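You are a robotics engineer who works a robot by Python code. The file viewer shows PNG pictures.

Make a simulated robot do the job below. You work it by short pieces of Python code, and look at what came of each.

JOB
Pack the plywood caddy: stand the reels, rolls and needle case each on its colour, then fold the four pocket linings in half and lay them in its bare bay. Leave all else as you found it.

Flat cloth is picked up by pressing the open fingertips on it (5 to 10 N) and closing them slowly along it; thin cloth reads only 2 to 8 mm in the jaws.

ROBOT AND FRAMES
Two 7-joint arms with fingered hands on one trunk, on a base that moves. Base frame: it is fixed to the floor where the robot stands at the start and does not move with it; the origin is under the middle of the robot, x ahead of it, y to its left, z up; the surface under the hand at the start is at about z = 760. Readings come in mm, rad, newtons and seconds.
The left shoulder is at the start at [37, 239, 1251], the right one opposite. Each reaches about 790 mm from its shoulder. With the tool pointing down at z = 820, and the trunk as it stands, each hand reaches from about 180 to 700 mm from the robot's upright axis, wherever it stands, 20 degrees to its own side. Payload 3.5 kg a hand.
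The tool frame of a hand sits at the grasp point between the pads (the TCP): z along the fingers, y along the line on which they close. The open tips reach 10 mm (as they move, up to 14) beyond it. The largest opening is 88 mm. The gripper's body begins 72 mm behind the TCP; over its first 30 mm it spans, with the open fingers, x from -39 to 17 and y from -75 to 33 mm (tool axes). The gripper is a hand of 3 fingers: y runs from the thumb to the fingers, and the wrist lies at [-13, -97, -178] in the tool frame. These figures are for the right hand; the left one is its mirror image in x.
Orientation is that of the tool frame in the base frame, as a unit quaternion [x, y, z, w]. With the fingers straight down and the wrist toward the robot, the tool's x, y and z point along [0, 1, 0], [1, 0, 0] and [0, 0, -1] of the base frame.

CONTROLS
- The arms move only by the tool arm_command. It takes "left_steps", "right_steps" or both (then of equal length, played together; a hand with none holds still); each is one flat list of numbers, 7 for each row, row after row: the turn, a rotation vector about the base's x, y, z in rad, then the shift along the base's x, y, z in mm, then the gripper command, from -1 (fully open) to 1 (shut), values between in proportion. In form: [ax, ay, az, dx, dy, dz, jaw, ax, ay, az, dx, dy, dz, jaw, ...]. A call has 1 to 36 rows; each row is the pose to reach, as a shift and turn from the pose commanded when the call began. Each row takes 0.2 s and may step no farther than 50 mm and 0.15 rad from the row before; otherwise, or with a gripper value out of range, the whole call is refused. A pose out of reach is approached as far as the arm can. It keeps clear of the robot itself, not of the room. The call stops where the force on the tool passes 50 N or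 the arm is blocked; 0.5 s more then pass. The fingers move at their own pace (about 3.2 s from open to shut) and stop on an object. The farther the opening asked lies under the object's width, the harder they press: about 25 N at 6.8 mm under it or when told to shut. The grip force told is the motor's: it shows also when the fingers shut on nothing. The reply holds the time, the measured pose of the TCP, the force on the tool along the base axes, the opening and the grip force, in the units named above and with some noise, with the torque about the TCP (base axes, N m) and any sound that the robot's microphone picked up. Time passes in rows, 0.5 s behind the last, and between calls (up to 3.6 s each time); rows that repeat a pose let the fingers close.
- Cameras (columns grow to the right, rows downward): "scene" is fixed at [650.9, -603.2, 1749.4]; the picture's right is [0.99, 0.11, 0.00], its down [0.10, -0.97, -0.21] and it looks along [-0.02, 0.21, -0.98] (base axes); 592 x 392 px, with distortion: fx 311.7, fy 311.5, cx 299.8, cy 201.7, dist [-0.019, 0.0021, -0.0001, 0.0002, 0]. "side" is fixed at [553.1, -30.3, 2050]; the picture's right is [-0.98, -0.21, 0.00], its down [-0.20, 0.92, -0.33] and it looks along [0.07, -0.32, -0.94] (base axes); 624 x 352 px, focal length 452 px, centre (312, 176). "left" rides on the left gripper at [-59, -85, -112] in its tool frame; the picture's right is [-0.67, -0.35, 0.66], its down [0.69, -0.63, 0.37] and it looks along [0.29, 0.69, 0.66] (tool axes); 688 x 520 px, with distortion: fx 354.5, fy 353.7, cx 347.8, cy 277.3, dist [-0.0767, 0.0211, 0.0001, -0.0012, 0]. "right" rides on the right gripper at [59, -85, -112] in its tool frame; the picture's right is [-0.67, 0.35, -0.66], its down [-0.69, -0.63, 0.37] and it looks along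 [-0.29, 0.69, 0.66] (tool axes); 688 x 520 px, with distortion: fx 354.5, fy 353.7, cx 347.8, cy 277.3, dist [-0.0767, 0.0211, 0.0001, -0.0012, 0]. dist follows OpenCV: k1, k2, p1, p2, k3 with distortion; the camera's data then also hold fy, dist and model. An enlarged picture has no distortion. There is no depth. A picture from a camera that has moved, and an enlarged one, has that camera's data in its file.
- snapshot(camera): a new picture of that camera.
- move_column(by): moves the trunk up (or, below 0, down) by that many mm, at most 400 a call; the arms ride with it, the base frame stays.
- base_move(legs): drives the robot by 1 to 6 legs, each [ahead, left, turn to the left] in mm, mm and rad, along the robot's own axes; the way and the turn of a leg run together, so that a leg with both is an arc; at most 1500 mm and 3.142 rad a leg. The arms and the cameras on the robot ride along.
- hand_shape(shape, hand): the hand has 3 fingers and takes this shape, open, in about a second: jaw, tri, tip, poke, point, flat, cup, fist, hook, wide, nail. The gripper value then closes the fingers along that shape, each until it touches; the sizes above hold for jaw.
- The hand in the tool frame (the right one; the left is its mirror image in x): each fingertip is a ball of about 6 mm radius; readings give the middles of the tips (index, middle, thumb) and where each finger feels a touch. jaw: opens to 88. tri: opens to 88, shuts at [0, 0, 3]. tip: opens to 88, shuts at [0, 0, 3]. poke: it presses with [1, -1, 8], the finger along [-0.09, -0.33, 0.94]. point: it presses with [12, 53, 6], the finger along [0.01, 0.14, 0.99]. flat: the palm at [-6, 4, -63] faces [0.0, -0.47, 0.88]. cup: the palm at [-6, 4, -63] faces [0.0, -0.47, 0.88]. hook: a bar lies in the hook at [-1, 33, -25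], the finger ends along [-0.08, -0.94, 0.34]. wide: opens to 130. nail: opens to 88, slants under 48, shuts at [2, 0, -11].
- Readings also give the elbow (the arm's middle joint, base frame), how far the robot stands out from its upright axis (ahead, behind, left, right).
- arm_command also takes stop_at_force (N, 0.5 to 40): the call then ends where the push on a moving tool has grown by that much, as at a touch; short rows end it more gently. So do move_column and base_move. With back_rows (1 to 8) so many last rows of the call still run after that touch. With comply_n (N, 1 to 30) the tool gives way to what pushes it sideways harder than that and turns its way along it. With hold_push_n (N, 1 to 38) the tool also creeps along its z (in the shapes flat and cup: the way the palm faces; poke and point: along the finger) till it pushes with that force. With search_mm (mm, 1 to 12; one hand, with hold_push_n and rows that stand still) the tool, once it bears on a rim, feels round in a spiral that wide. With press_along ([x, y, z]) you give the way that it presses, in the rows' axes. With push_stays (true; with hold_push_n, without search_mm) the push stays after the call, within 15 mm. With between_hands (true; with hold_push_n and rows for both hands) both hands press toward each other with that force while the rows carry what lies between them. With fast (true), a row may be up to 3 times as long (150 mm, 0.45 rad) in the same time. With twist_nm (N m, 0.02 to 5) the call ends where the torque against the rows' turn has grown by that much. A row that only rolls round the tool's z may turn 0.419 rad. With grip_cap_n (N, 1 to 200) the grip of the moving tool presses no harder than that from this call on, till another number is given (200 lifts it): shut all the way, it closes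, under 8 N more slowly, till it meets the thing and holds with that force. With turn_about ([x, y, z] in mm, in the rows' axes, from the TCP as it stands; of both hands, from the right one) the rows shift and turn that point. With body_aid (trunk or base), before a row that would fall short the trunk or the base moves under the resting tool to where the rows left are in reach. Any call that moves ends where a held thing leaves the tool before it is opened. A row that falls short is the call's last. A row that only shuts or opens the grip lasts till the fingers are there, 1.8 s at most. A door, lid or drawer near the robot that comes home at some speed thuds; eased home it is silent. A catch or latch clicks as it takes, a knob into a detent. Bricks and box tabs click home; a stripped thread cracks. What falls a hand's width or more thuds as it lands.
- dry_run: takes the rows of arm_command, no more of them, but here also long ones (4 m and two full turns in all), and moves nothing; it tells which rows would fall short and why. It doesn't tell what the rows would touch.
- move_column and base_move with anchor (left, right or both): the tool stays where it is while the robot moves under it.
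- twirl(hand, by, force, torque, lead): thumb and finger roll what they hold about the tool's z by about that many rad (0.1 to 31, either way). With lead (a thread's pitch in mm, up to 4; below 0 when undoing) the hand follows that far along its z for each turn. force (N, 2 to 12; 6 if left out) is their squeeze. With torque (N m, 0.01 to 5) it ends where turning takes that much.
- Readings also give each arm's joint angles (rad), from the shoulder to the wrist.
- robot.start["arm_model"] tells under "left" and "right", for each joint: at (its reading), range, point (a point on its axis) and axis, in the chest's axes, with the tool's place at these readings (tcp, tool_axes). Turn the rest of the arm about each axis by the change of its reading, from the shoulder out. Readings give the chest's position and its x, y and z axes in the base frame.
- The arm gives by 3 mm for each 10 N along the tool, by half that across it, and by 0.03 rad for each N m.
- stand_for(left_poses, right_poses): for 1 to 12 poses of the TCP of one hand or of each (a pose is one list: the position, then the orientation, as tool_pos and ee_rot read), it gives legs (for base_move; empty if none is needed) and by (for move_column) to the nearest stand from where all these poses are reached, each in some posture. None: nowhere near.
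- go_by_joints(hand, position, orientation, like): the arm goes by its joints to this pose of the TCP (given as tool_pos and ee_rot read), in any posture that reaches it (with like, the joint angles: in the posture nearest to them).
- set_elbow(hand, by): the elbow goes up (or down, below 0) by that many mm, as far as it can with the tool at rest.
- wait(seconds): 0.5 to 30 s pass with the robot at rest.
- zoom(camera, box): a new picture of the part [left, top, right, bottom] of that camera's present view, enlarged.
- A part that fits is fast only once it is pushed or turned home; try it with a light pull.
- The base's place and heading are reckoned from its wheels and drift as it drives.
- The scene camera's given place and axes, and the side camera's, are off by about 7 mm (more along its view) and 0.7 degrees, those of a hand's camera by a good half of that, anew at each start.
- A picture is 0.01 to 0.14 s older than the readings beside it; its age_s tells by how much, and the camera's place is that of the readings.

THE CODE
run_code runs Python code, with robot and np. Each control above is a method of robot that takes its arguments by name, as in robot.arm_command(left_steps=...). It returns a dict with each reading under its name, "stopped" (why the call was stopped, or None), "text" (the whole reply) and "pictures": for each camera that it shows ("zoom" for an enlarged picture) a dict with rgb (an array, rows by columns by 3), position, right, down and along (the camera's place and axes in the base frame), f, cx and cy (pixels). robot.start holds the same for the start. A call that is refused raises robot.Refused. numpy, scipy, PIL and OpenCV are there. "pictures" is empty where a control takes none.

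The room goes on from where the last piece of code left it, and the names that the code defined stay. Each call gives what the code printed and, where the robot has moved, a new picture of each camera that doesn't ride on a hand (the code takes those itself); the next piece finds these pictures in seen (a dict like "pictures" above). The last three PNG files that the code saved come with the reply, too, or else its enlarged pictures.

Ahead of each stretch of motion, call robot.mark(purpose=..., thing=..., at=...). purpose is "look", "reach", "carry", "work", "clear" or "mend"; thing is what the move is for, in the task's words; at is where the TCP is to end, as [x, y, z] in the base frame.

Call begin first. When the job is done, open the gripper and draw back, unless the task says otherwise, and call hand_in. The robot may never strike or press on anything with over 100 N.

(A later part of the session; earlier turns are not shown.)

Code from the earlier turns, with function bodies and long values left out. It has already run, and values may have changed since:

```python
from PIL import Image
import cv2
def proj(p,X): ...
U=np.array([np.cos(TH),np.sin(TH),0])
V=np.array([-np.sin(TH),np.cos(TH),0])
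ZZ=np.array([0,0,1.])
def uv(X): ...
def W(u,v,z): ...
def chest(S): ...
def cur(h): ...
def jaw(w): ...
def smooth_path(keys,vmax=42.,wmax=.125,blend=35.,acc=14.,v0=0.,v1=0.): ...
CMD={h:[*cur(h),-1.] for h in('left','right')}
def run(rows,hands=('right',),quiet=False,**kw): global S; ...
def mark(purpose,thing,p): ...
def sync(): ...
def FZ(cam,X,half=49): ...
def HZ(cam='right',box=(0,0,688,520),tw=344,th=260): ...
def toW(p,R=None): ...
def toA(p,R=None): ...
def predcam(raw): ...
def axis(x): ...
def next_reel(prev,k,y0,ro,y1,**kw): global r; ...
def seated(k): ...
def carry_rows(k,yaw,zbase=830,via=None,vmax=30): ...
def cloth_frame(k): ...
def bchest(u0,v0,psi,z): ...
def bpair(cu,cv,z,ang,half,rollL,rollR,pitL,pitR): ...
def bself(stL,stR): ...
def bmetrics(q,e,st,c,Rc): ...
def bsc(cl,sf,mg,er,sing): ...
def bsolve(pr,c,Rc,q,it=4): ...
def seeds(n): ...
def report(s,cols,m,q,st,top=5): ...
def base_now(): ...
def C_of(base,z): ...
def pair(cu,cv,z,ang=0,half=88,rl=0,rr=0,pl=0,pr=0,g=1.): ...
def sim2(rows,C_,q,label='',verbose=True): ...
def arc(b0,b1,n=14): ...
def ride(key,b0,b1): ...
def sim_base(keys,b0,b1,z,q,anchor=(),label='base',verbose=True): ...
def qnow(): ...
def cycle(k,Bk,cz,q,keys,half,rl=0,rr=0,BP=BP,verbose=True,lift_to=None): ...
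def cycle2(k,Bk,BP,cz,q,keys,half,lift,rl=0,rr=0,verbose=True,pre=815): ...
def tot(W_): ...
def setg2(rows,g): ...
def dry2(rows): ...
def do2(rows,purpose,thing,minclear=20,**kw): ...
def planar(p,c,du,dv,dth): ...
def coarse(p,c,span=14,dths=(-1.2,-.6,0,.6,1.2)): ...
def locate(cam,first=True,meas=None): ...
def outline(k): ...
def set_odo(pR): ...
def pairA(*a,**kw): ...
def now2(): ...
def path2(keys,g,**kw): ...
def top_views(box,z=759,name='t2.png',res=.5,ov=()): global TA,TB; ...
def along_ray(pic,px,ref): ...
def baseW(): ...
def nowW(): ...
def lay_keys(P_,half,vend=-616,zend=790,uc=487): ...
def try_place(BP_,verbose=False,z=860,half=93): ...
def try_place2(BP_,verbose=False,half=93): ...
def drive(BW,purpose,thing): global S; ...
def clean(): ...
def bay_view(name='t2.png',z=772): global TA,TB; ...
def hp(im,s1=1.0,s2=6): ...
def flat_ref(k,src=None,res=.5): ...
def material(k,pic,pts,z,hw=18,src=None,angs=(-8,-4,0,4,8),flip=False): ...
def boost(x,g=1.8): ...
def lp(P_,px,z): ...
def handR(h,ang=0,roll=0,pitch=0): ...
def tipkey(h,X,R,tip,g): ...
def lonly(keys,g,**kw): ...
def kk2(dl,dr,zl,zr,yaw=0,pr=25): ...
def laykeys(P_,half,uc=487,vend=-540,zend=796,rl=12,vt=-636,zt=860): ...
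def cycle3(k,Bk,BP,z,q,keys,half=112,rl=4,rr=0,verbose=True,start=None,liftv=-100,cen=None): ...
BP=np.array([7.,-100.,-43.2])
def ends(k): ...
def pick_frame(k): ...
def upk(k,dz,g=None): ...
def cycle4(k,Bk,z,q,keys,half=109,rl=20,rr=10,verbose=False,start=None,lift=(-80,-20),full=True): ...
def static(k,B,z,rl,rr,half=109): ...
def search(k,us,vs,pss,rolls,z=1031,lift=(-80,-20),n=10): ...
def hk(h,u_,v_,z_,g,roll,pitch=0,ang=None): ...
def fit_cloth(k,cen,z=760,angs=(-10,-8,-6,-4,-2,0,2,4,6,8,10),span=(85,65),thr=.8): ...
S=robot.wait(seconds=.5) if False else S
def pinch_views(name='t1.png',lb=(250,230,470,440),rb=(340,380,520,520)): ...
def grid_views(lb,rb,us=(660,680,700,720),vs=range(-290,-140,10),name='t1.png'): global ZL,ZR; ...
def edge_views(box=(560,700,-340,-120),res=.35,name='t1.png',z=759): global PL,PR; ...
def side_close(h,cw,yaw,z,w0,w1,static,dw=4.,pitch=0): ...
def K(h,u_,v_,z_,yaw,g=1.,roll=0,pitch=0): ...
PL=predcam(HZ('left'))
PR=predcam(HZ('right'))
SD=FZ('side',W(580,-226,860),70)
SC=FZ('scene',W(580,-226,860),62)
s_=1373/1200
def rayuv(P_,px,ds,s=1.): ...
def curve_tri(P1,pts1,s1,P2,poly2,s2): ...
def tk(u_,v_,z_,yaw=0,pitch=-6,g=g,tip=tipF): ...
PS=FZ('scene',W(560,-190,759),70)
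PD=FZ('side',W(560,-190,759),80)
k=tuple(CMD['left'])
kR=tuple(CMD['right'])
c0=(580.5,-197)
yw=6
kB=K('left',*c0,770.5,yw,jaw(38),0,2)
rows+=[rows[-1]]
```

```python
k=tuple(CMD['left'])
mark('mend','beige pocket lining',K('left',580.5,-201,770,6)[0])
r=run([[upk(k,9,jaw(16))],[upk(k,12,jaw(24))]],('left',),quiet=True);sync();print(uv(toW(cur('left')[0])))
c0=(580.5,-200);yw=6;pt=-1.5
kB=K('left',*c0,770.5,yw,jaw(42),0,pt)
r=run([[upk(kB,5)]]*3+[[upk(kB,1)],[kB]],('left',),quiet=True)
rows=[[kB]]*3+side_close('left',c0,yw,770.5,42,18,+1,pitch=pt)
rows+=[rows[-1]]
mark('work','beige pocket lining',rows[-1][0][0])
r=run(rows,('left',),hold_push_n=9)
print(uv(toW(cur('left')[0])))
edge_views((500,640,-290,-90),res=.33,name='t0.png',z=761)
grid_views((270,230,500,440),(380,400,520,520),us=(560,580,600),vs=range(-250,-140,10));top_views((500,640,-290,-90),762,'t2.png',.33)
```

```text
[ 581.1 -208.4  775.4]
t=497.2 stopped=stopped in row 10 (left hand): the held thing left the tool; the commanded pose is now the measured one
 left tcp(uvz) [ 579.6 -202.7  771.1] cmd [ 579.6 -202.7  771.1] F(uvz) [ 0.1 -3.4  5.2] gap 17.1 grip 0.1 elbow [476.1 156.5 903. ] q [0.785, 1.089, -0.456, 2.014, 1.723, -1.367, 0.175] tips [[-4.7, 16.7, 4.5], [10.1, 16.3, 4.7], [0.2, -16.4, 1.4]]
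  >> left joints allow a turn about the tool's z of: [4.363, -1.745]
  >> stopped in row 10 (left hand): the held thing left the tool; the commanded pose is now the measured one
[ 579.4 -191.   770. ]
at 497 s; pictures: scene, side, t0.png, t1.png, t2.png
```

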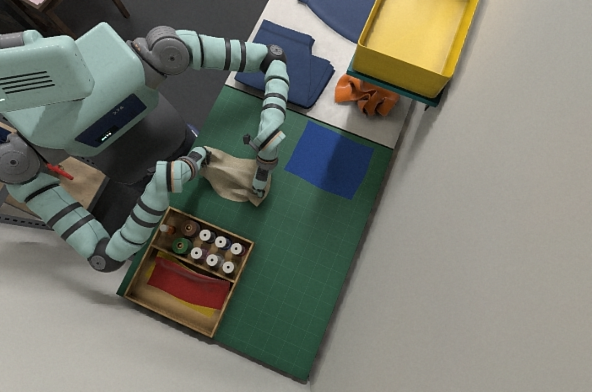

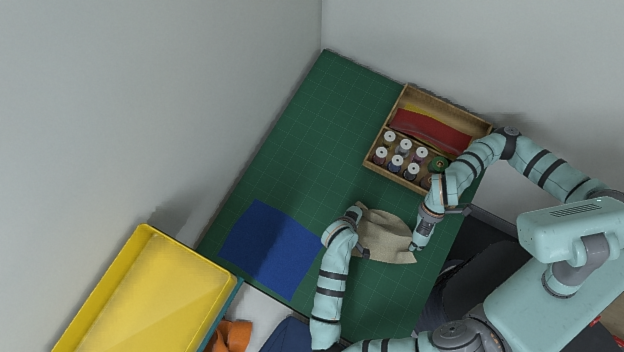

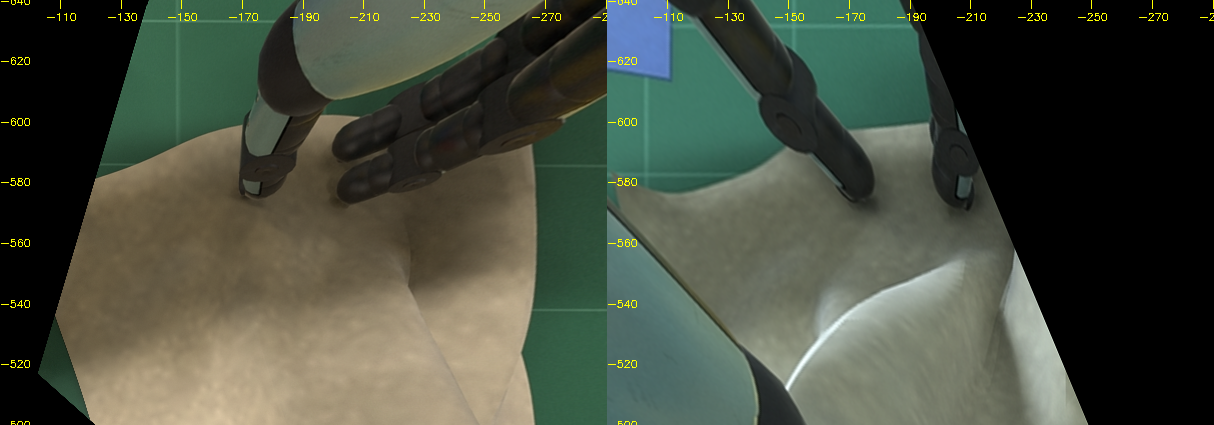

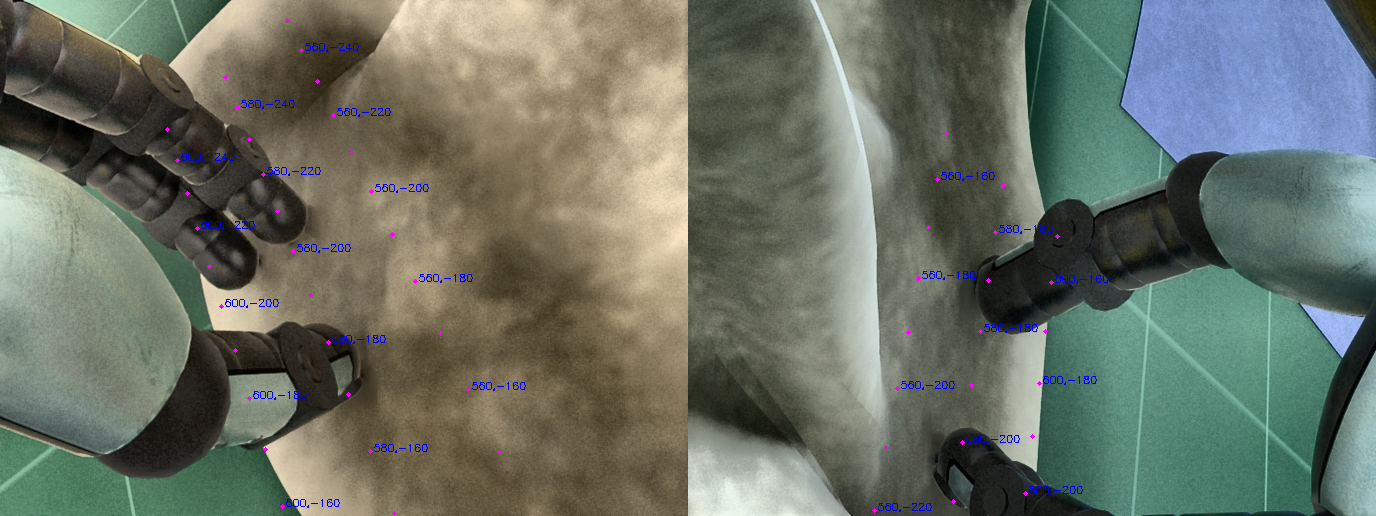

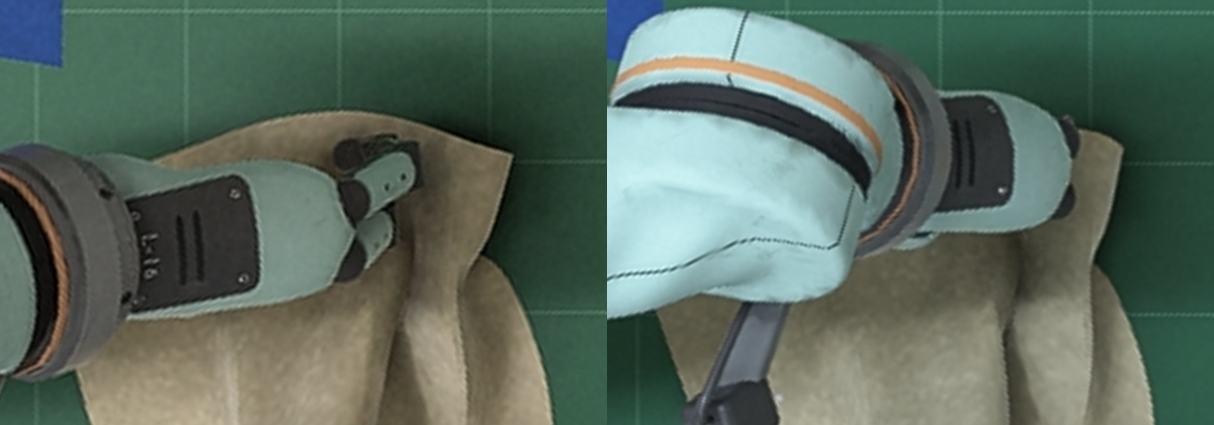

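```python
k=tuple(CMD['left'])
kA=K('left',580,-191,779,4,jaw(74))
mark('mend','beige pocket lining',kA[0])
r=run([[upk(k,7,jaw(22))],[upk(kA,0,jaw(30))],[kA]],('left',),quiet=True)
r=run([[kA]]*4,('left',));sync();print(uv(toW(cur('left')[0])))
edge_views((500,640,-290,-90),res=.33,name='t0.png',z=761)
for nm,P_ in (('L',PL),('R',PR)):
  for x in material('beige',P_,[(u_,v_) for u_ in (565,578) for v_ in (-135,-170,-185,-200)],761,hw=12,angs=(-16,-12,-8,-4,0,4,8,12)): 
    if x[2]>.6: print(nm,x)
top_views((500,640,-290,-90),762,'t2.png',.33)
```

```text
t=499.5 stopped=None
 left tcp(uvz) [ 580.7 -201.2  777.9] cmd [ 580.2 -202.7  780.1] F(uvz) [0.8 0.  1.3] gap 74.2 grip 0.0 elbow [478.  157.1 908. ] q [0.798, 1.1, -0.449, 2.007, 1.77, -1.377, 0.134] tips [[-4.2, 42.5, 3.3], [8.3, 43.5, 2.8], [0.1, -44.0, 3.2]]
  >> left_mean force: [0.83, -0.18, 1.22]
  >> right_mean force: [-0.13, 0.42, 0.29]
  >> left joints allow a turn about the tool's z of: [1.92, -1.745]
[ 580.5 -189.5  776.8]
L (565, -135, 0.74, 104.0, 61.0, -12.0)
L (565, -170, 0.75, 94.5, 25.0, -4.0)
L (565, -185, 0.68, 92.0, 7.5, -12.0)
L (565, -200, 0.8, 88.5, -7.0, -16.0)
L (578, -135, 0.91, 121.5, 33.0, -16.0)
L (578, -185, 0.61, 105.5, 5.5, -4.0)
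L (578, -200, 0.62, 102.5, -10.0, -16.0)
R (565, -135, 0.8, 108.0, 61.5, -8.0)
R (565, -170, 0.89, 95.5, 23.5, -8.0)
R (565, -185, 0.66, 95.0, 8.5, -4.0)
R (565, -200, 0.75, -108.5, 78.0, -16.0)
R (578, -135, 0.76, 120.5, 69.5, 12.0)
R (578, -170, 0.72, 108.5, 21.5, -8.0)
R (578, -185, 0.71, 108.0, 6.5, -4.0)
R (578, -200, 0.71, 82.5, -92.0, 0.0)
at 500 s; pictures: scene, side, t0.png, t2.png
```

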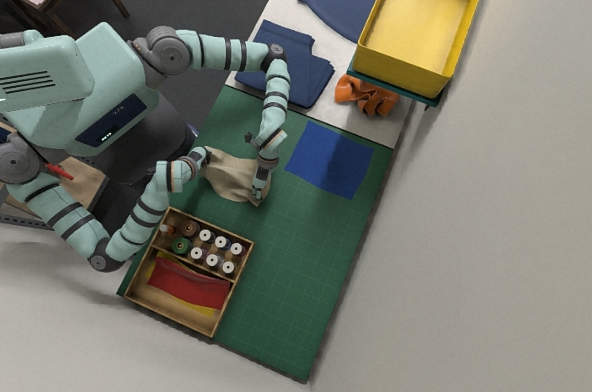

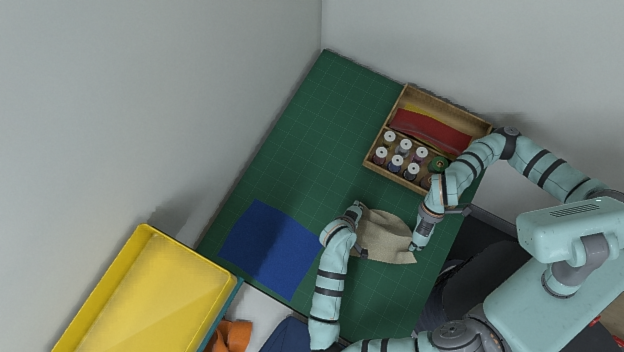

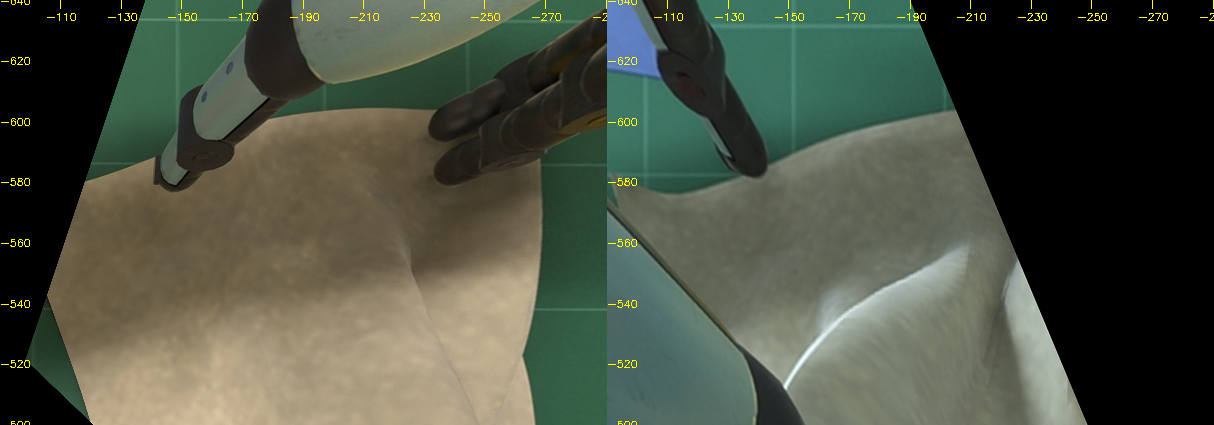

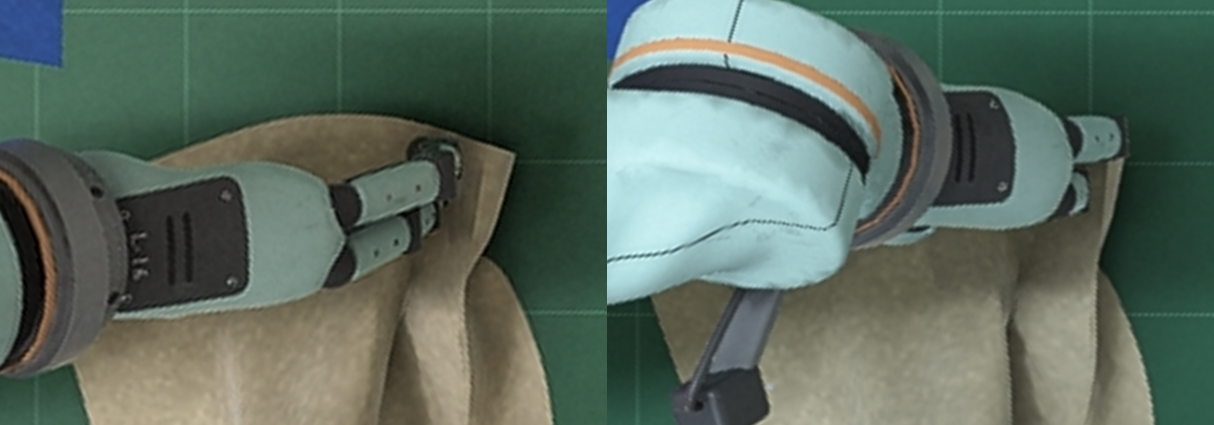

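```python
c0=(572.5,-192);yw=10;pt=.5
kB=K('left',*c0,770.5,yw,jaw(72),0,pt)
mark('work','beige pocket lining',kB[0])
r=run([[upk(kB,6)],[upk(kB,2)],[kB]],('left',),quiet=True)
rows=[[kB]]*3+side_close('left',c0,yw,770.5,72,38,-1,pitch=pt)
rows+=[rows[-1]]
r=run(rows,('left',),hold_push_n=9)
print(uv(toW(cur('left')[0])))
edge_views((500,640,-290,-90),res=.33,name='t0.png',z=761)
grid_views((270,230,500,440),(380,400,520,520),us=(560,580,600),vs=range(-250,-140,10));top_views((500,640,-290,-90),762,'t2.png',.33)
```

```text
t=503.5 stopped=None
 left tcp(uvz) [ 574.4 -218.3  769.9] cmd [ 574.4 -218.3  769.9] F(uvz) [-0.4  6.8 10.6] gap 34.3 grip 3.9 elbow [479.9 147.3 898. ] q [0.81, 1.056, -0.494, 2.033, 1.627, -1.351, 0.295] tips [[-5.3, 18.8, 3.8], [8.1, 22.8, 3.5], [-0.1, -23.6, 1.7]]
  >> left joints allow a turn about the tool's z of: [4.014, -1.571]
[ 574.6 -206.7  768.8]
at 504 s; pictures: scene, side, t0.png, t1.png, t2.png
```

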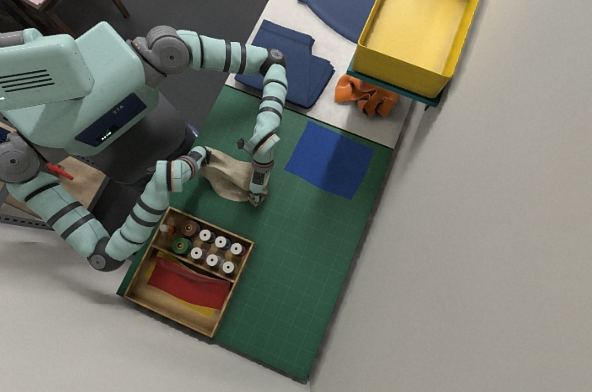

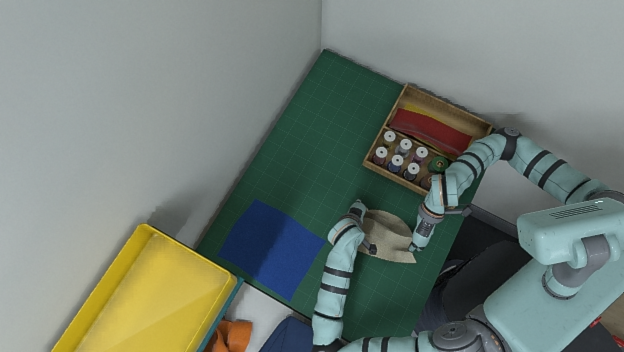

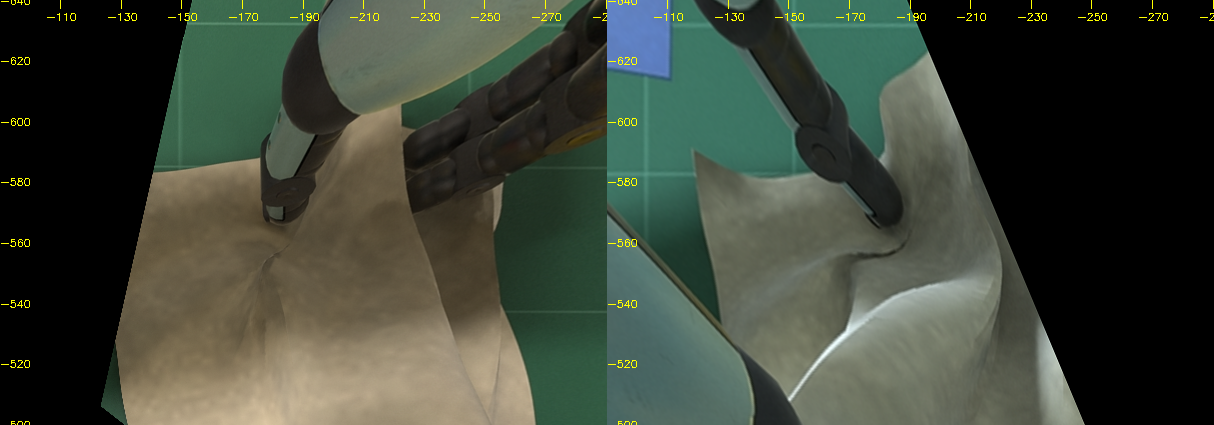

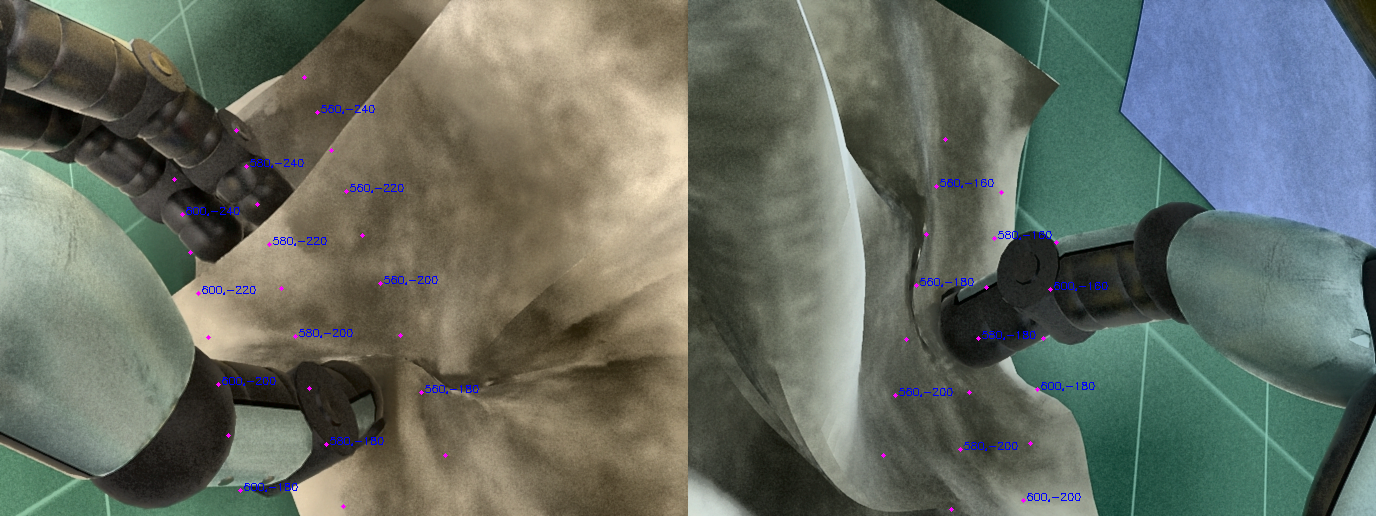

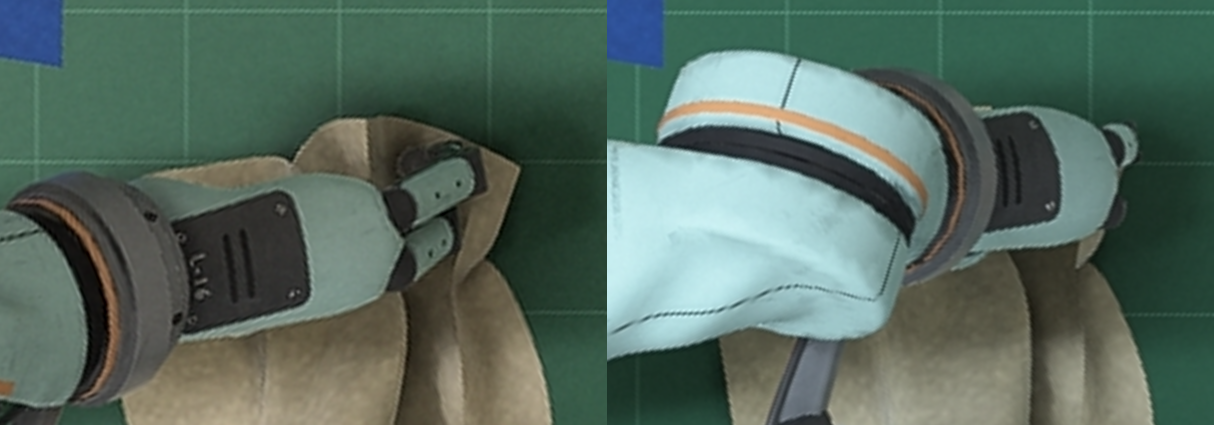

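```python
k=tuple(CMD['left']);dv=toA(W(574.6,-208.2,768.8))-toA(W(574.6,-206.7,768.8))
k1=(k[0]+dv*.5+[0,0,4],k[1],jaw(32));k2=(k[0]+dv+[0,0,7],k[1],jaw(26));k3=(k2[0],k[1],1.)
mark('work','beige pocket lining',k3[0])
r=run([[k1],[k2],[k3],[k3]],('left',));sync()
print(uv(toW(cur('left')[0])))
edge_views((500,640,-290,-90),res=.33,name='t0.png',z=761)
grid_views((290,260,460,420),(380,400,520,520),us=(560,580,600),vs=range(-250,-140,10));top_views((500,640,-290,-90),762,'t2.png',.33)
```

```text
t=504.9 stopped=stopped in row 3 (left hand): the held thing left the tool; the commanded pose is now the measured one
 left tcp(uvz) [ 575.3 -222.1  774.1] cmd [ 575.3 -222.1  774.1] F(uvz) [-0.  -0.3 -0.7] gap 17.1 grip 0.0 elbow [481.2 146.6 900. ] q [0.819, 1.058, -0.49, 2.037, 1.634, -1.349, 0.302] tips [[-5.0, 18.1, 2.5], [9.6, 9.7, 3.8], [0.0, -16.2, 3.2]]
  >> left joints allow a turn about the tool's z of: [4.189, -1.571]
  >> stopped in row 3 (left hand): the held thing left the tool; the commanded pose is now the measured one
[ 575.7 -210.5  773. ]
at 506 s; pictures: scene, side, t0.png, t1.png, t2.png
```

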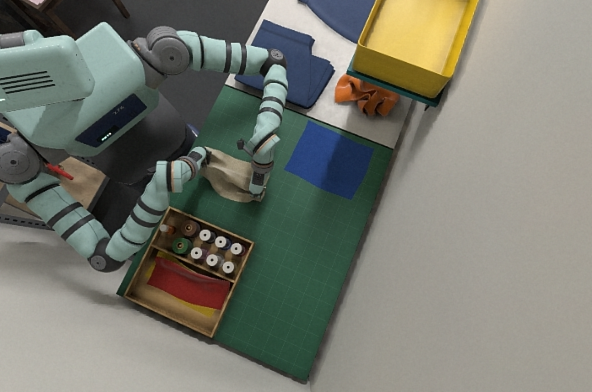

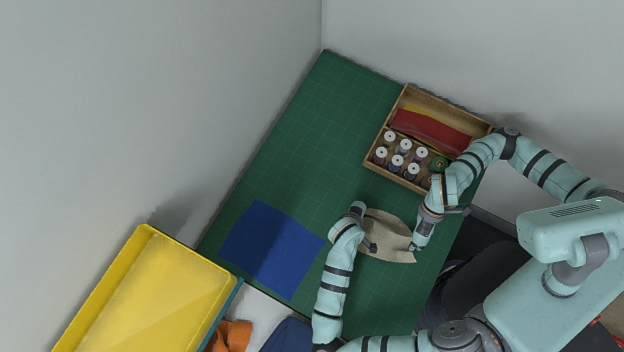

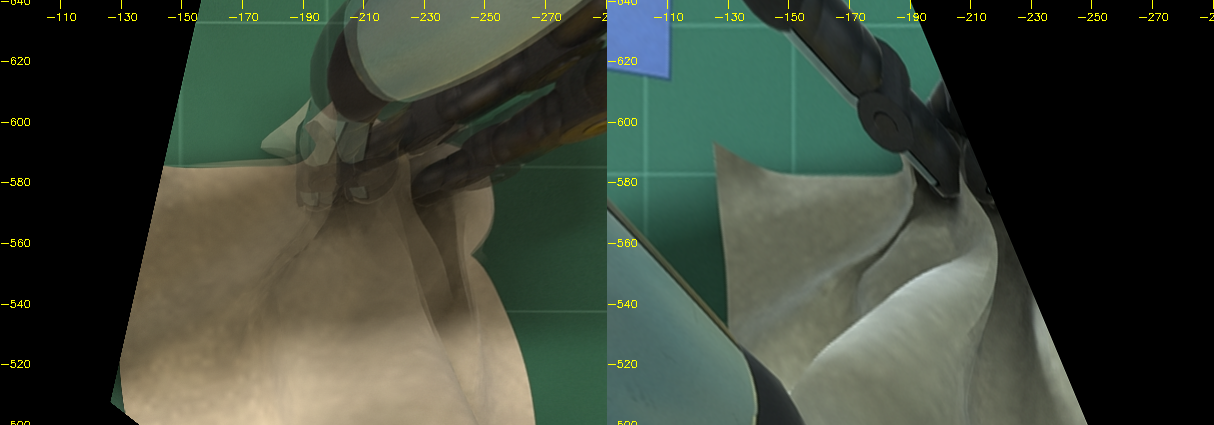

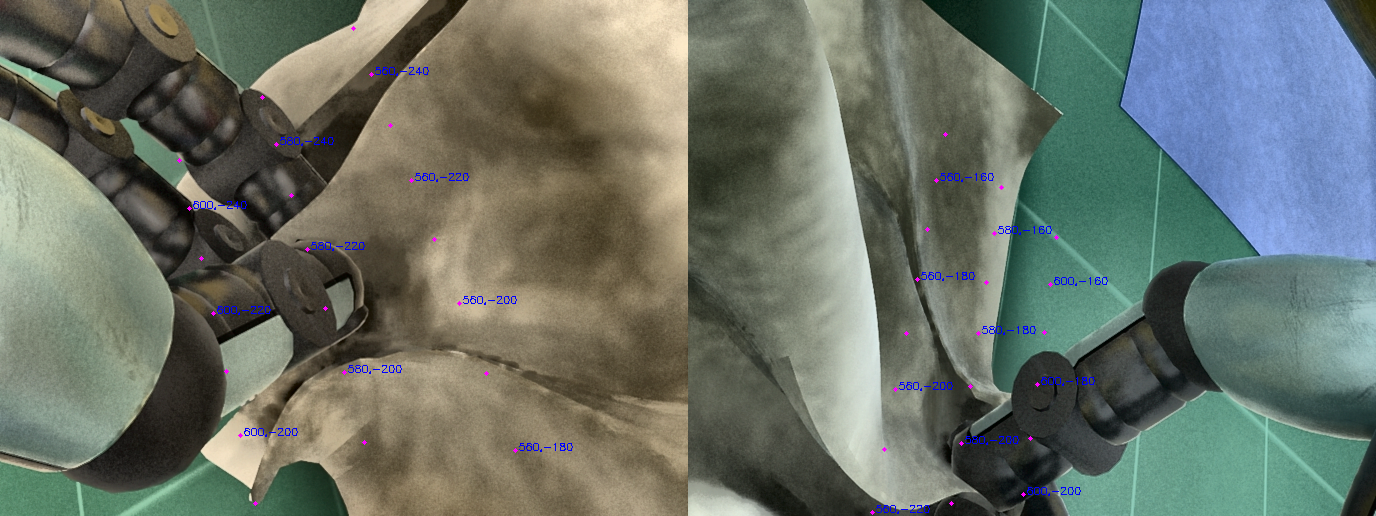

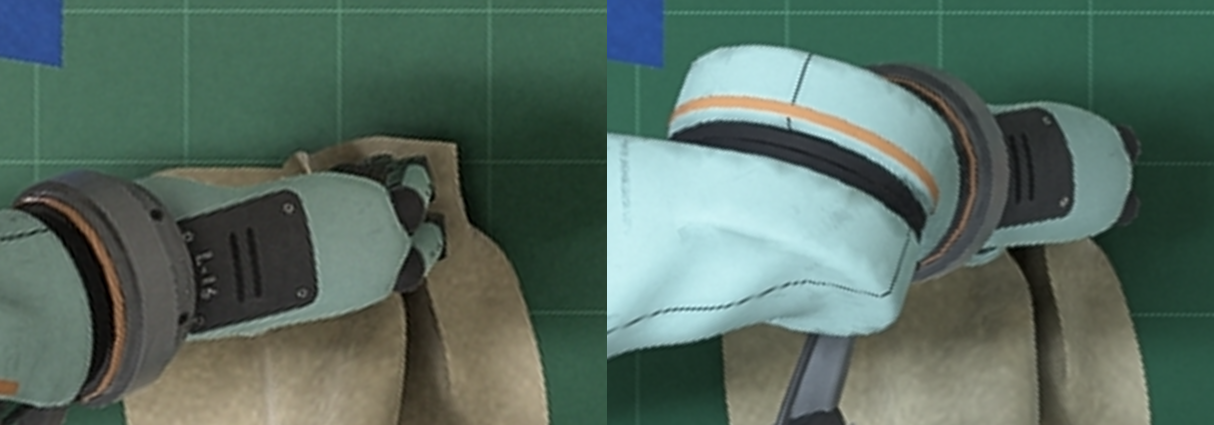

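```python
keys=[[K('left',580,-211,790,8),K('right',399,-210,846,0)],[K('left',596,-212,840,4),K('right',398,-211,862,0)],[K('left',612,-214,890,2,1,4,0),K('right',404,-214,890,0,1,0,0)]]
rows=path2(keys,1.,vmax=14)
r=do2(rows,'carry','beige pocket lining');sync()
print([uv(k_[0]) for k_ in nowW()])
def four_views(c):
    global PL,PR,SD,SC
    PL=predcam(HZ('left'));PR=predcam(HZ('right'));SD=FZ('side',W(*c),70);SC=FZ('scene',W(*c),62)
    Image.fromarray(cv2.resize(PL['rgb'],(1200,int(1200*520/688)))).save('t0.png')
    Image.fromarray(cv2.resize(PR['rgb'],(1200,int(1200*520/688)))).save('t1.png')
    o=np.zeros((394,1216,3),np.uint8);o[:SD['rgb'].shape[0],:624]=SD['rgb'];o[:SC['rgb'].shape[0],624:]=SC['rgb'];Image.fromarray(o).save('t2.png')
four_views((510,-214,860))
```

```text
carry    n10 cl 37 self 68 mg 0.49 er 0.0 sg 0.74 v 0.05 L [1.13, 1.13, -0.48, 1.91, 1.99, -1.56, 0.22] [522. 123. 965.] R [1.53, 0.43, -0.87, 1.94, 2.06, -1.64, 0.24] [ 309. -561.  955.]
t=508.8 stopped=None
 left tcp(uvz) [ 611.2 -226.5  891.5] cmd [ 611.6 -226.5  891.1] F(uvz) [-4.7 -1.  -1.1] gap 0.0 grip 25.0 elbow [517.5 126.1 971. ] q [1.136, 1.154, -0.483, 1.918, 1.993, -1.543, 0.218] tips [[-6.4, 8.6, 3.6], [9.3, -5.3, 0.7], [-4.3, -1.0, 0.4]]
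 right tcp(uvz) [ 404.3 -221.2  891.4] cmd [ 403.6 -221.4  891.1] F(uvz) [ 3.9  0.4 -0.6] gap 2.8 grip 24.8 elbow [ 307.3 -561.6  959. ] q [1.543, 0.424, -0.88, 1.941, 2.061, -1.63, 0.237] tips [[5.9, 5.7, 1.5], [-8.5, 8.2, 3.1], [-1.9, -1.8, -0.2]]
  >> left joints allow a turn about the tool's z of: [1.222, -1.92]
  >> right joints allow a turn about the tool's z of: [2.269, -1.047]
[array([ 611.6, -214. ,  890.4]), array([ 404.7, -213.8,  890.3])]
at 509 s; pictures: scene, side, t0.png, t1.png, t2.png
```

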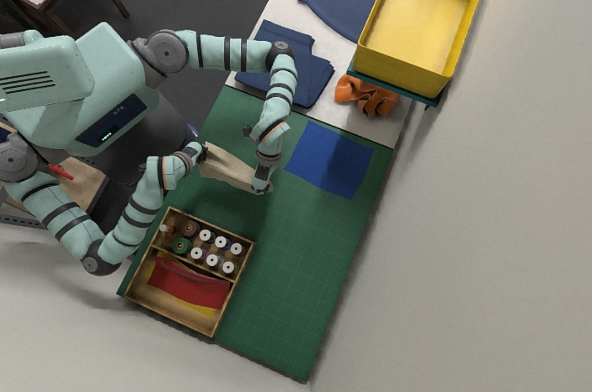

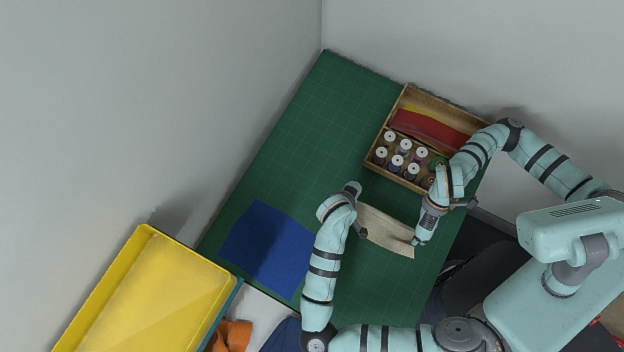

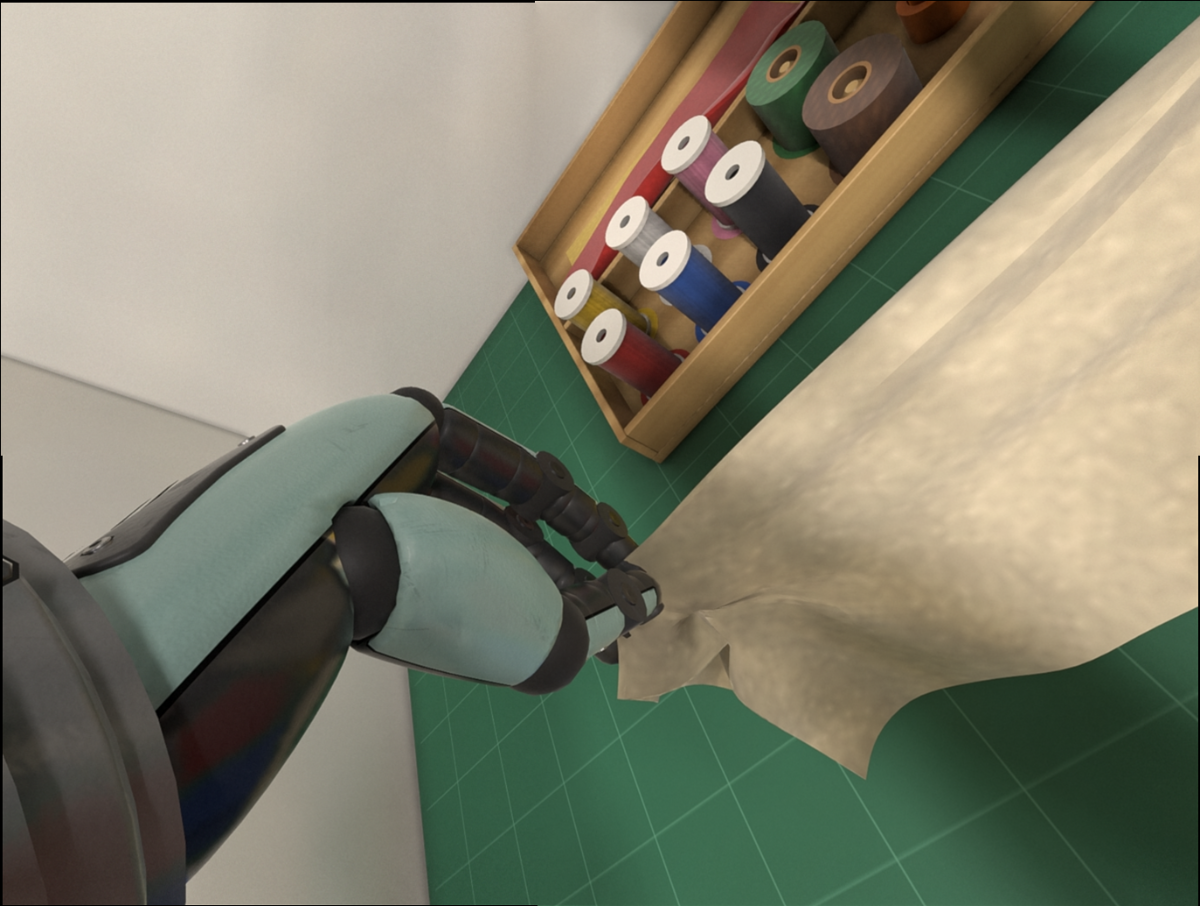

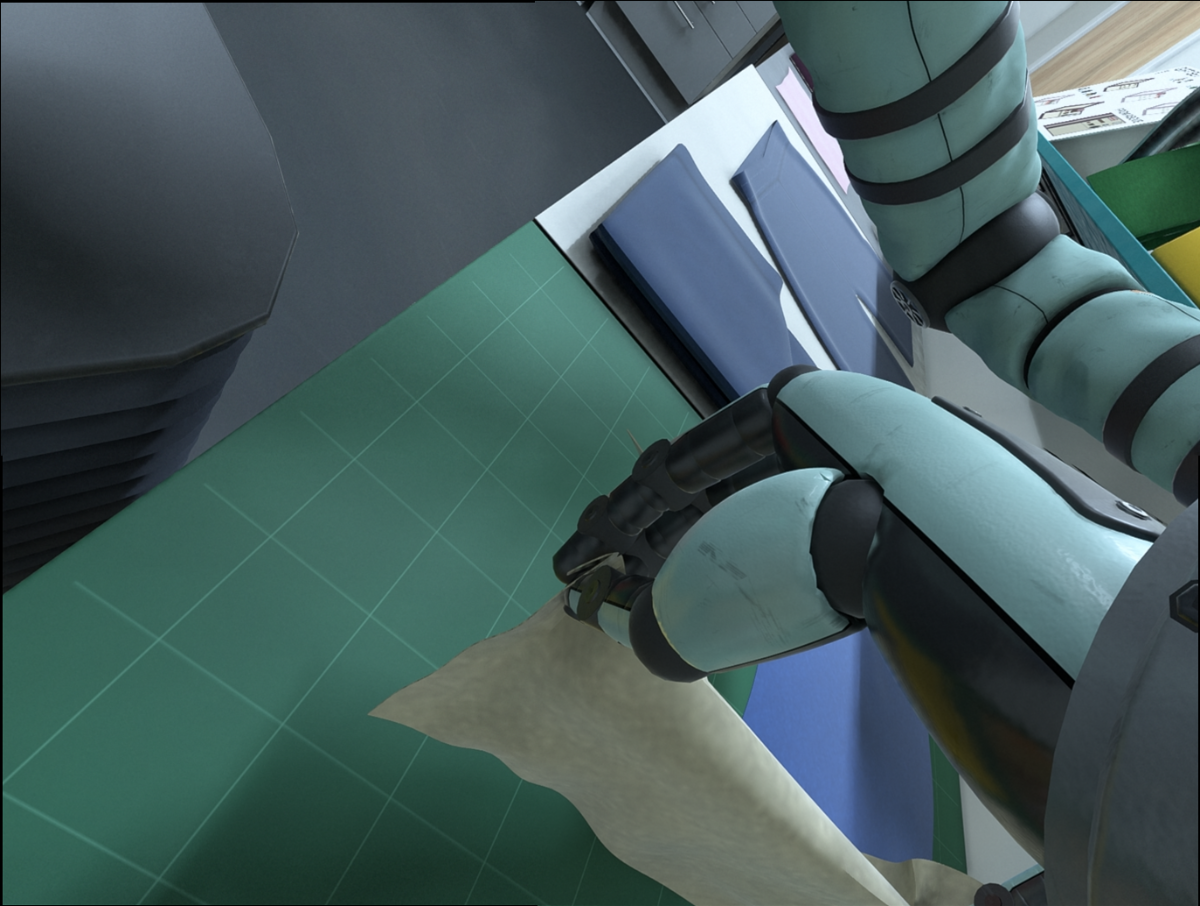

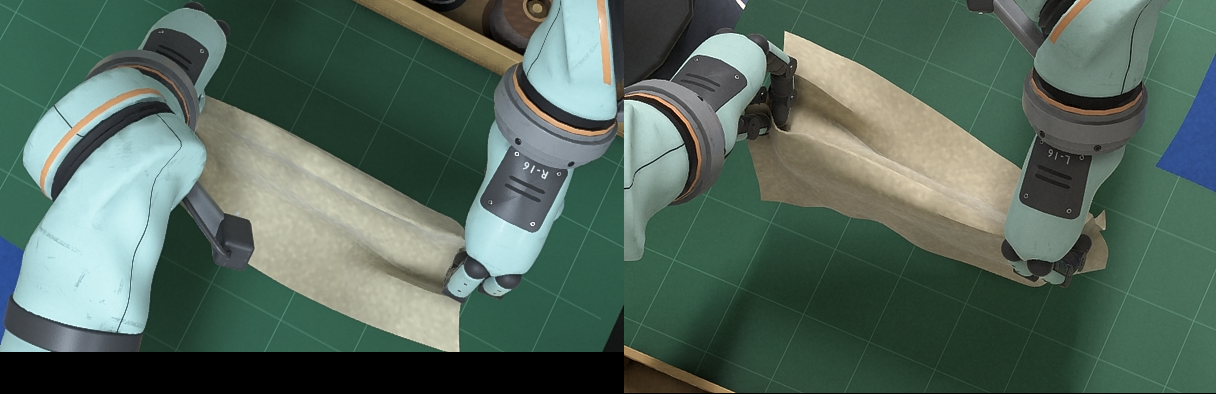

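```python
edgeC=[(785-624,31),(820-624,47),(865-624,66),(910-624,92),(965-624,126),(1019-624,166)]
edgeS=[(459,352),(400,334),(350,314),(300,291),(252,265)]
print('+v edge side-scene',np.round(curve_tri(SD,edgeS[1:],1,SC,edgeC,1),1).tolist())
print('+v edge L-scene',np.round(curve_tri(PL,[(1080,664),(1199,607)],s_,SC,edgeC,1),1).tolist())
edgeM=[(762-624,200),(800-624,206),(830-624,208),(850-624,217),(880-624,223),(910-624,240),(960-624,256),(1020-624,281),(1040-624,287)]
print('-v edge',np.round(curve_tri(PR,[(369,714),(450,745),(525,780),(570,803),(610,850),(695,903)],s_,SC,edgeM,1),1).tolist())
crest=[(800-624,138),(830-624,154),(870-624,175),(930-624,199),(1000-624,228),(1060-624,252)]
print('crest',np.round(curve_tri(PL,[(640,548),(700,482),(780,405),(900,290),(1050,148),(1199,15)],s_,SC,crest,1),1).tolist())
for px in [(865,778),(920,695),(730,685),(618,697),(705,612)]:
    print(px,rayuv(PL,px,(130,150,170,190,210),s_))
print(rayuv(SC,(1104-624,208),(900,930,960)),rayuv(SC,(1106-624,270),(900,930,960)))
a=robot.zoom(camera='left',box=[320,290,520,460])['pictures']['zoom']['rgb'];b_=FZ('scene',W(620,-210,880),22)['rgb']
o=np.zeros((516,1280,3),np.uint8);o[:,:688]=a;o[:b_.shape[0],688:]=b_;Image.fromarray(o).save('t1.png')
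```

```text
+v edge side-scene [[425.3, -151.5, 874.1, 0.0], [455.2, -150.8, 861.6, 0.0], [486.5, -152.5, 846.0, 0.1], [518.9, -156.2, 830.3, 0.0]]
+v edge L-scene [[546.4, -160.3, 819.2, 1.2], [522.6, -156.2, 825.6, 0.1]]
-v edge [[400.0, -242.8, 800.1, 0.0], [438.8, -229.4, 780.2, 0.0], [434.4, -247.0, 850.2, 0.0], [431.7, -254.6, 878.4, 0.0], [524.9, -226.4, 785.4, 0.0], [558.9, -229.8, 806.3, 0.0]]
crest [[599.4, -218.4, 892.2, 0.0], [575.8, -218.9, 893.4, 0.1], [550.1, -218.8, 893.0, 0.1], [517.2, -218.6, 892.5, 0.0], [483.7, -218.7, 891.3, 0.1], [458.1, -216.5, 891.5, 0.1]]
(865, 778) [[586.0, -153.0, 878.0], [593.0, -156.0, 859.0], [600.0, -159.0, 841.0], [607.0, -163.0, 822.0], [614.0, -166.0, 804.0]]
(920, 695) [[569.0, -160.0, 874.0], [574.0, -164.0, 855.0], [578.0, -169.0, 836.0], [582.0, -173.0, 817.0], [587.0, -177.0, 798.0]]
(730, 685) [[596.0, -177.0, 889.0], [605.0, -184.0, 873.0], [613.0, -191.0, 856.0], [622.0, -198.0, 839.0], [630.0, -205.0, 823.0]]
(618, 697) [[614.0, -184.0, 904.0], [625.0, -192.0, 889.0], [636.0, -200.0, 875.0], [648.0, -208.0, 860.0], [659.0, -216.0, 846.0]]
(705, 612) [[591.0, -191.0, 894.0], [599.0, -201.0, 878.0], [607.0, -210.0, 862.0], [614.0, -219.0, 846.0], [622.0, -228.0, 830.0]]
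[[624.0, -184.0, 896.0], [618.0, -177.0, 867.0], [613.0, -170.0, 839.0]] [[639.0, -217.0, 886.0], [634.0, -211.0, 857.0], [629.0, -205.0, 828.0]]
at 509 s; pictures: t1.png
```

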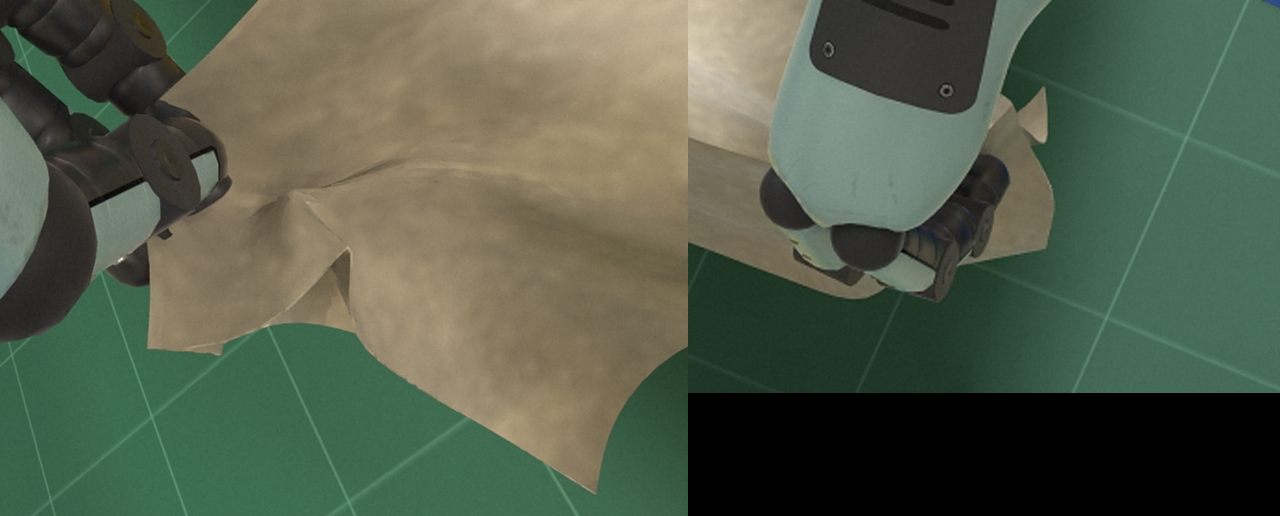

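```python
def flank(k,P_,crest_vz,us,side,slopes,ds=(18,30,45),hw=11,angs=(-10,-5,0,5,10),thr=.7):
    ref,xs,ys=flat_ref(k);R_=hp(ref);out=[]
    for u_ in us:
        for d in ds:
            best=(0,)
            for sl in slopes:
                dv,dz=side*np.cos(np.radians(sl)),-np.sin(np.radians(sl))
                a_=np.arange(25,-25,-.5);b_=np.arange(25,-25,-.5);A_,B_=np.meshgrid(a_,b_,indexing='ij');s=d+side*B_
                X=(u_+A_)[...,None]*U+(crest_vz[0]+s*dv)[...,None]*V+(crest_vz[1]+s*dz)[...,None]*ZZ
                q=proj(P_,X.reshape(-1,3)).reshape(100,100,2).astype(np.float32)
                if q[...,0][30:70,30:70].min()<0 or q[...,1][30:70,30:70].min()<0 or q[...,0][30:70,30:70].max()>P_['rgb'].shape[1] or q[...,1][30:70,30:70].max()>P_['rgb'].shape[0]: continue
                im=hp(cv2.remap(P_['rgb'],q[...,0],q[...,1],cv2.INTER_CUBIC,borderMode=cv2.BORDER_REFLECT))
                for a in angs:
                    t=cv2.warpAffine(im,cv2.getRotationMatrix2D((50,50),a,1),(100,100))[50-4*hw:50+4*hw,50-hw*2+2:50+hw*2-2]
                    m=cv2.matchTemplate(R_,t,cv2.TM_CCOEFF_NORMED);i,j=np.unravel_index(m.argmax(),m.shape)
                    if m[i,j]>best[0]: best=(round(float(m[i,j]),2),float(xs[i+4*hw]),float(ys[j+hw*2-2]),a,sl)
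            if best[0]>thr: print('side',side,'u',u_,'d',d,best,'-> crest y %.0f'%(best[2]-side*d))
flank('beige',PL,(-218,893),(520,550,570),+1,(20,35,50,65),thr=.5)
flank('beige',SD,(-218,893),(450,480,510,535),+1,(20,35,50,65),thr=.5)
flank('beige',PR,(-219,892),(440,470,500,530),-1,(70,80,90),thr=.5)
flank('beige',SC,(-219,892),(440,470,500,530,560),-1,(70,80,90),thr=.5)
```

```text
side 1 u 520 d 18 (0.63, 62.5, 100.0, 0, 65) -> crest y 82
side 1 u 520 d 30 (0.73, 11.5, 22.0, -5, 65) -> crest y -8
side 1 u 550 d 18 (0.52, 89.0, -99.5, 5, 35) -> crest y -118
side 1 u 550 d 30 (0.52, 42.5, 21.0, 0, 65) -> crest y -9
side 1 u 450 d 18 (0.72, 51.5, 99.0, -5, 65) -> crest y 81
side 1 u 450 d 30 (0.59, -13.0, 95.0, -5, 20) -> crest y 65
side 1 u 450 d 45 (0.63, 63.0, -100.0, 0, 20) -> crest y -145
side 1 u 480 d 18 (0.8, 14.5, 99.5, -5, 65) -> crest y 82
side 1 u 510 d 18 (0.69, 71.0, 98.0, 5, 65) -> crest y 80
side 1 u 510 d 30 (0.57, 5.0, 23.0, -5, 65) -> crest y -7
side 1 u 510 d 45 (0.73, 8.5, 55.0, -5, 50) -> crest y 10
side 1 u 535 d 18 (0.51, 82.5, 99.5, 5, 65) -> crest y 82
side 1 u 535 d 30 (0.62, 30.0, 22.5, 0, 65) -> crest y -8
side 1 u 535 d 45 (0.76, 34.5, 53.0, -5, 50) -> crest y 8
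side -1 u 440 d 45 (0.67, 55.5, -91.5, 10, 70) -> crest y -46
side -1 u 470 d 45 (0.8, -14.5, -91.5, -10, 70) -> crest y -46
side -1 u 500 d 18 (0.52, -89.5, 93.5, 0, 70) -> crest y 112
side -1 u 500 d 30 (0.51, -20.0, -39.5, -5, 80) -> crest y -10
side -1 u 500 d 45 (0.62, -19.5, -58.0, 0, 80) -> crest y -13
side -1 u 530 d 18 (0.55, 55.0, 88.5, -5, 70) -> crest y 106
side -1 u 530 d 45 (0.67, -4.0, -47.0, -5, 90) -> crest y -2
side -1 u 440 d 18 (0.56, -67.5, -25.5, 0, 70) -> crest y -8
side -1 u 440 d 45 (0.68, 60.5, -90.5, 5, 70) -> crest y -46
side -1 u 470 d 45 (0.59, 67.5, -94.0, -10, 70) -> crest y -49
side -1 u 500 d 45 (0.72, -24.5, -94.5, 10, 70) -> crest y -50
side -1 u 530 d 18 (0.74, -84.5, -100.0, -5, 80) -> crest y -82
side -1 u 530 d 30 (0.67, 75.5, -100.0, -5, 90) -> crest y -70
side -1 u 530 d 45 (0.85, 56.0, -92.0, 0, 70) -> crest y -47
side -1 u 560 d 18 (0.54, 112.5, 76.0, 5, 70) -> crest y 94
side -1 u 560 d 30 (0.53, 113.0, 58.5, -10, 80) -> crest y 88
side -1 u 560 d 45 (0.81, 91.0, -91.5, 0, 70) -> crest y -46
at 509 s; pictures: none, as the robot has not moved
```

```python
print(baseW(),chest(S)[0])
H=102.3
rowsA=path2([pairA(520,-222,945,6,H,4,0,2,4)],1.,vmax=22)
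q,w=sim2(rowsA,chest(S),qnow(),'lift')
keysW=pair(520,-222,945,6,H,4,0,2,4)
keys2,q2,w=sim_base(keysW,baseW(),np.array(BP,float),1031,q,verbose=True)
print([uv(k_[0]) for k_ in keys2])
```

```text
[  39.9 -161.7  -24.1] [  39.  -206.6 1031.6]
lift     n 4 cl 73 self 103 mg 0.54 er 0.0 sg 0.68 v 0.09 L [1.25, 1.19, -0.48, 1.88, 2.07, -1.59, 0.31] [528. 124. 998.] R [1.71, 0.46, -0.85, 1.82, 2.32, -1.76, 0.16] [ 322. -559. 1013.]
base     n14 cl 67 self 104 mg 0.54 er 0.0 sg 0.68 v 0.01 L [1.25, 1.19, -0.47, 1.88, 2.07, -1.59, 0.31] [558.  23. 998.] R [1.71, 0.46, -0.85, 1.82, 2.32, -1.76, 0.16] [ 153. -565. 1012.]
         max u of base centre 37 hands [ 541. -337.  945.] [ 341. -291.  945.]
[array([ 540.6, -337.2,  945. ]), array([ 341.3, -290.9,  945. ])]
at 509 s; pictures: none, as the robot has not moved
```

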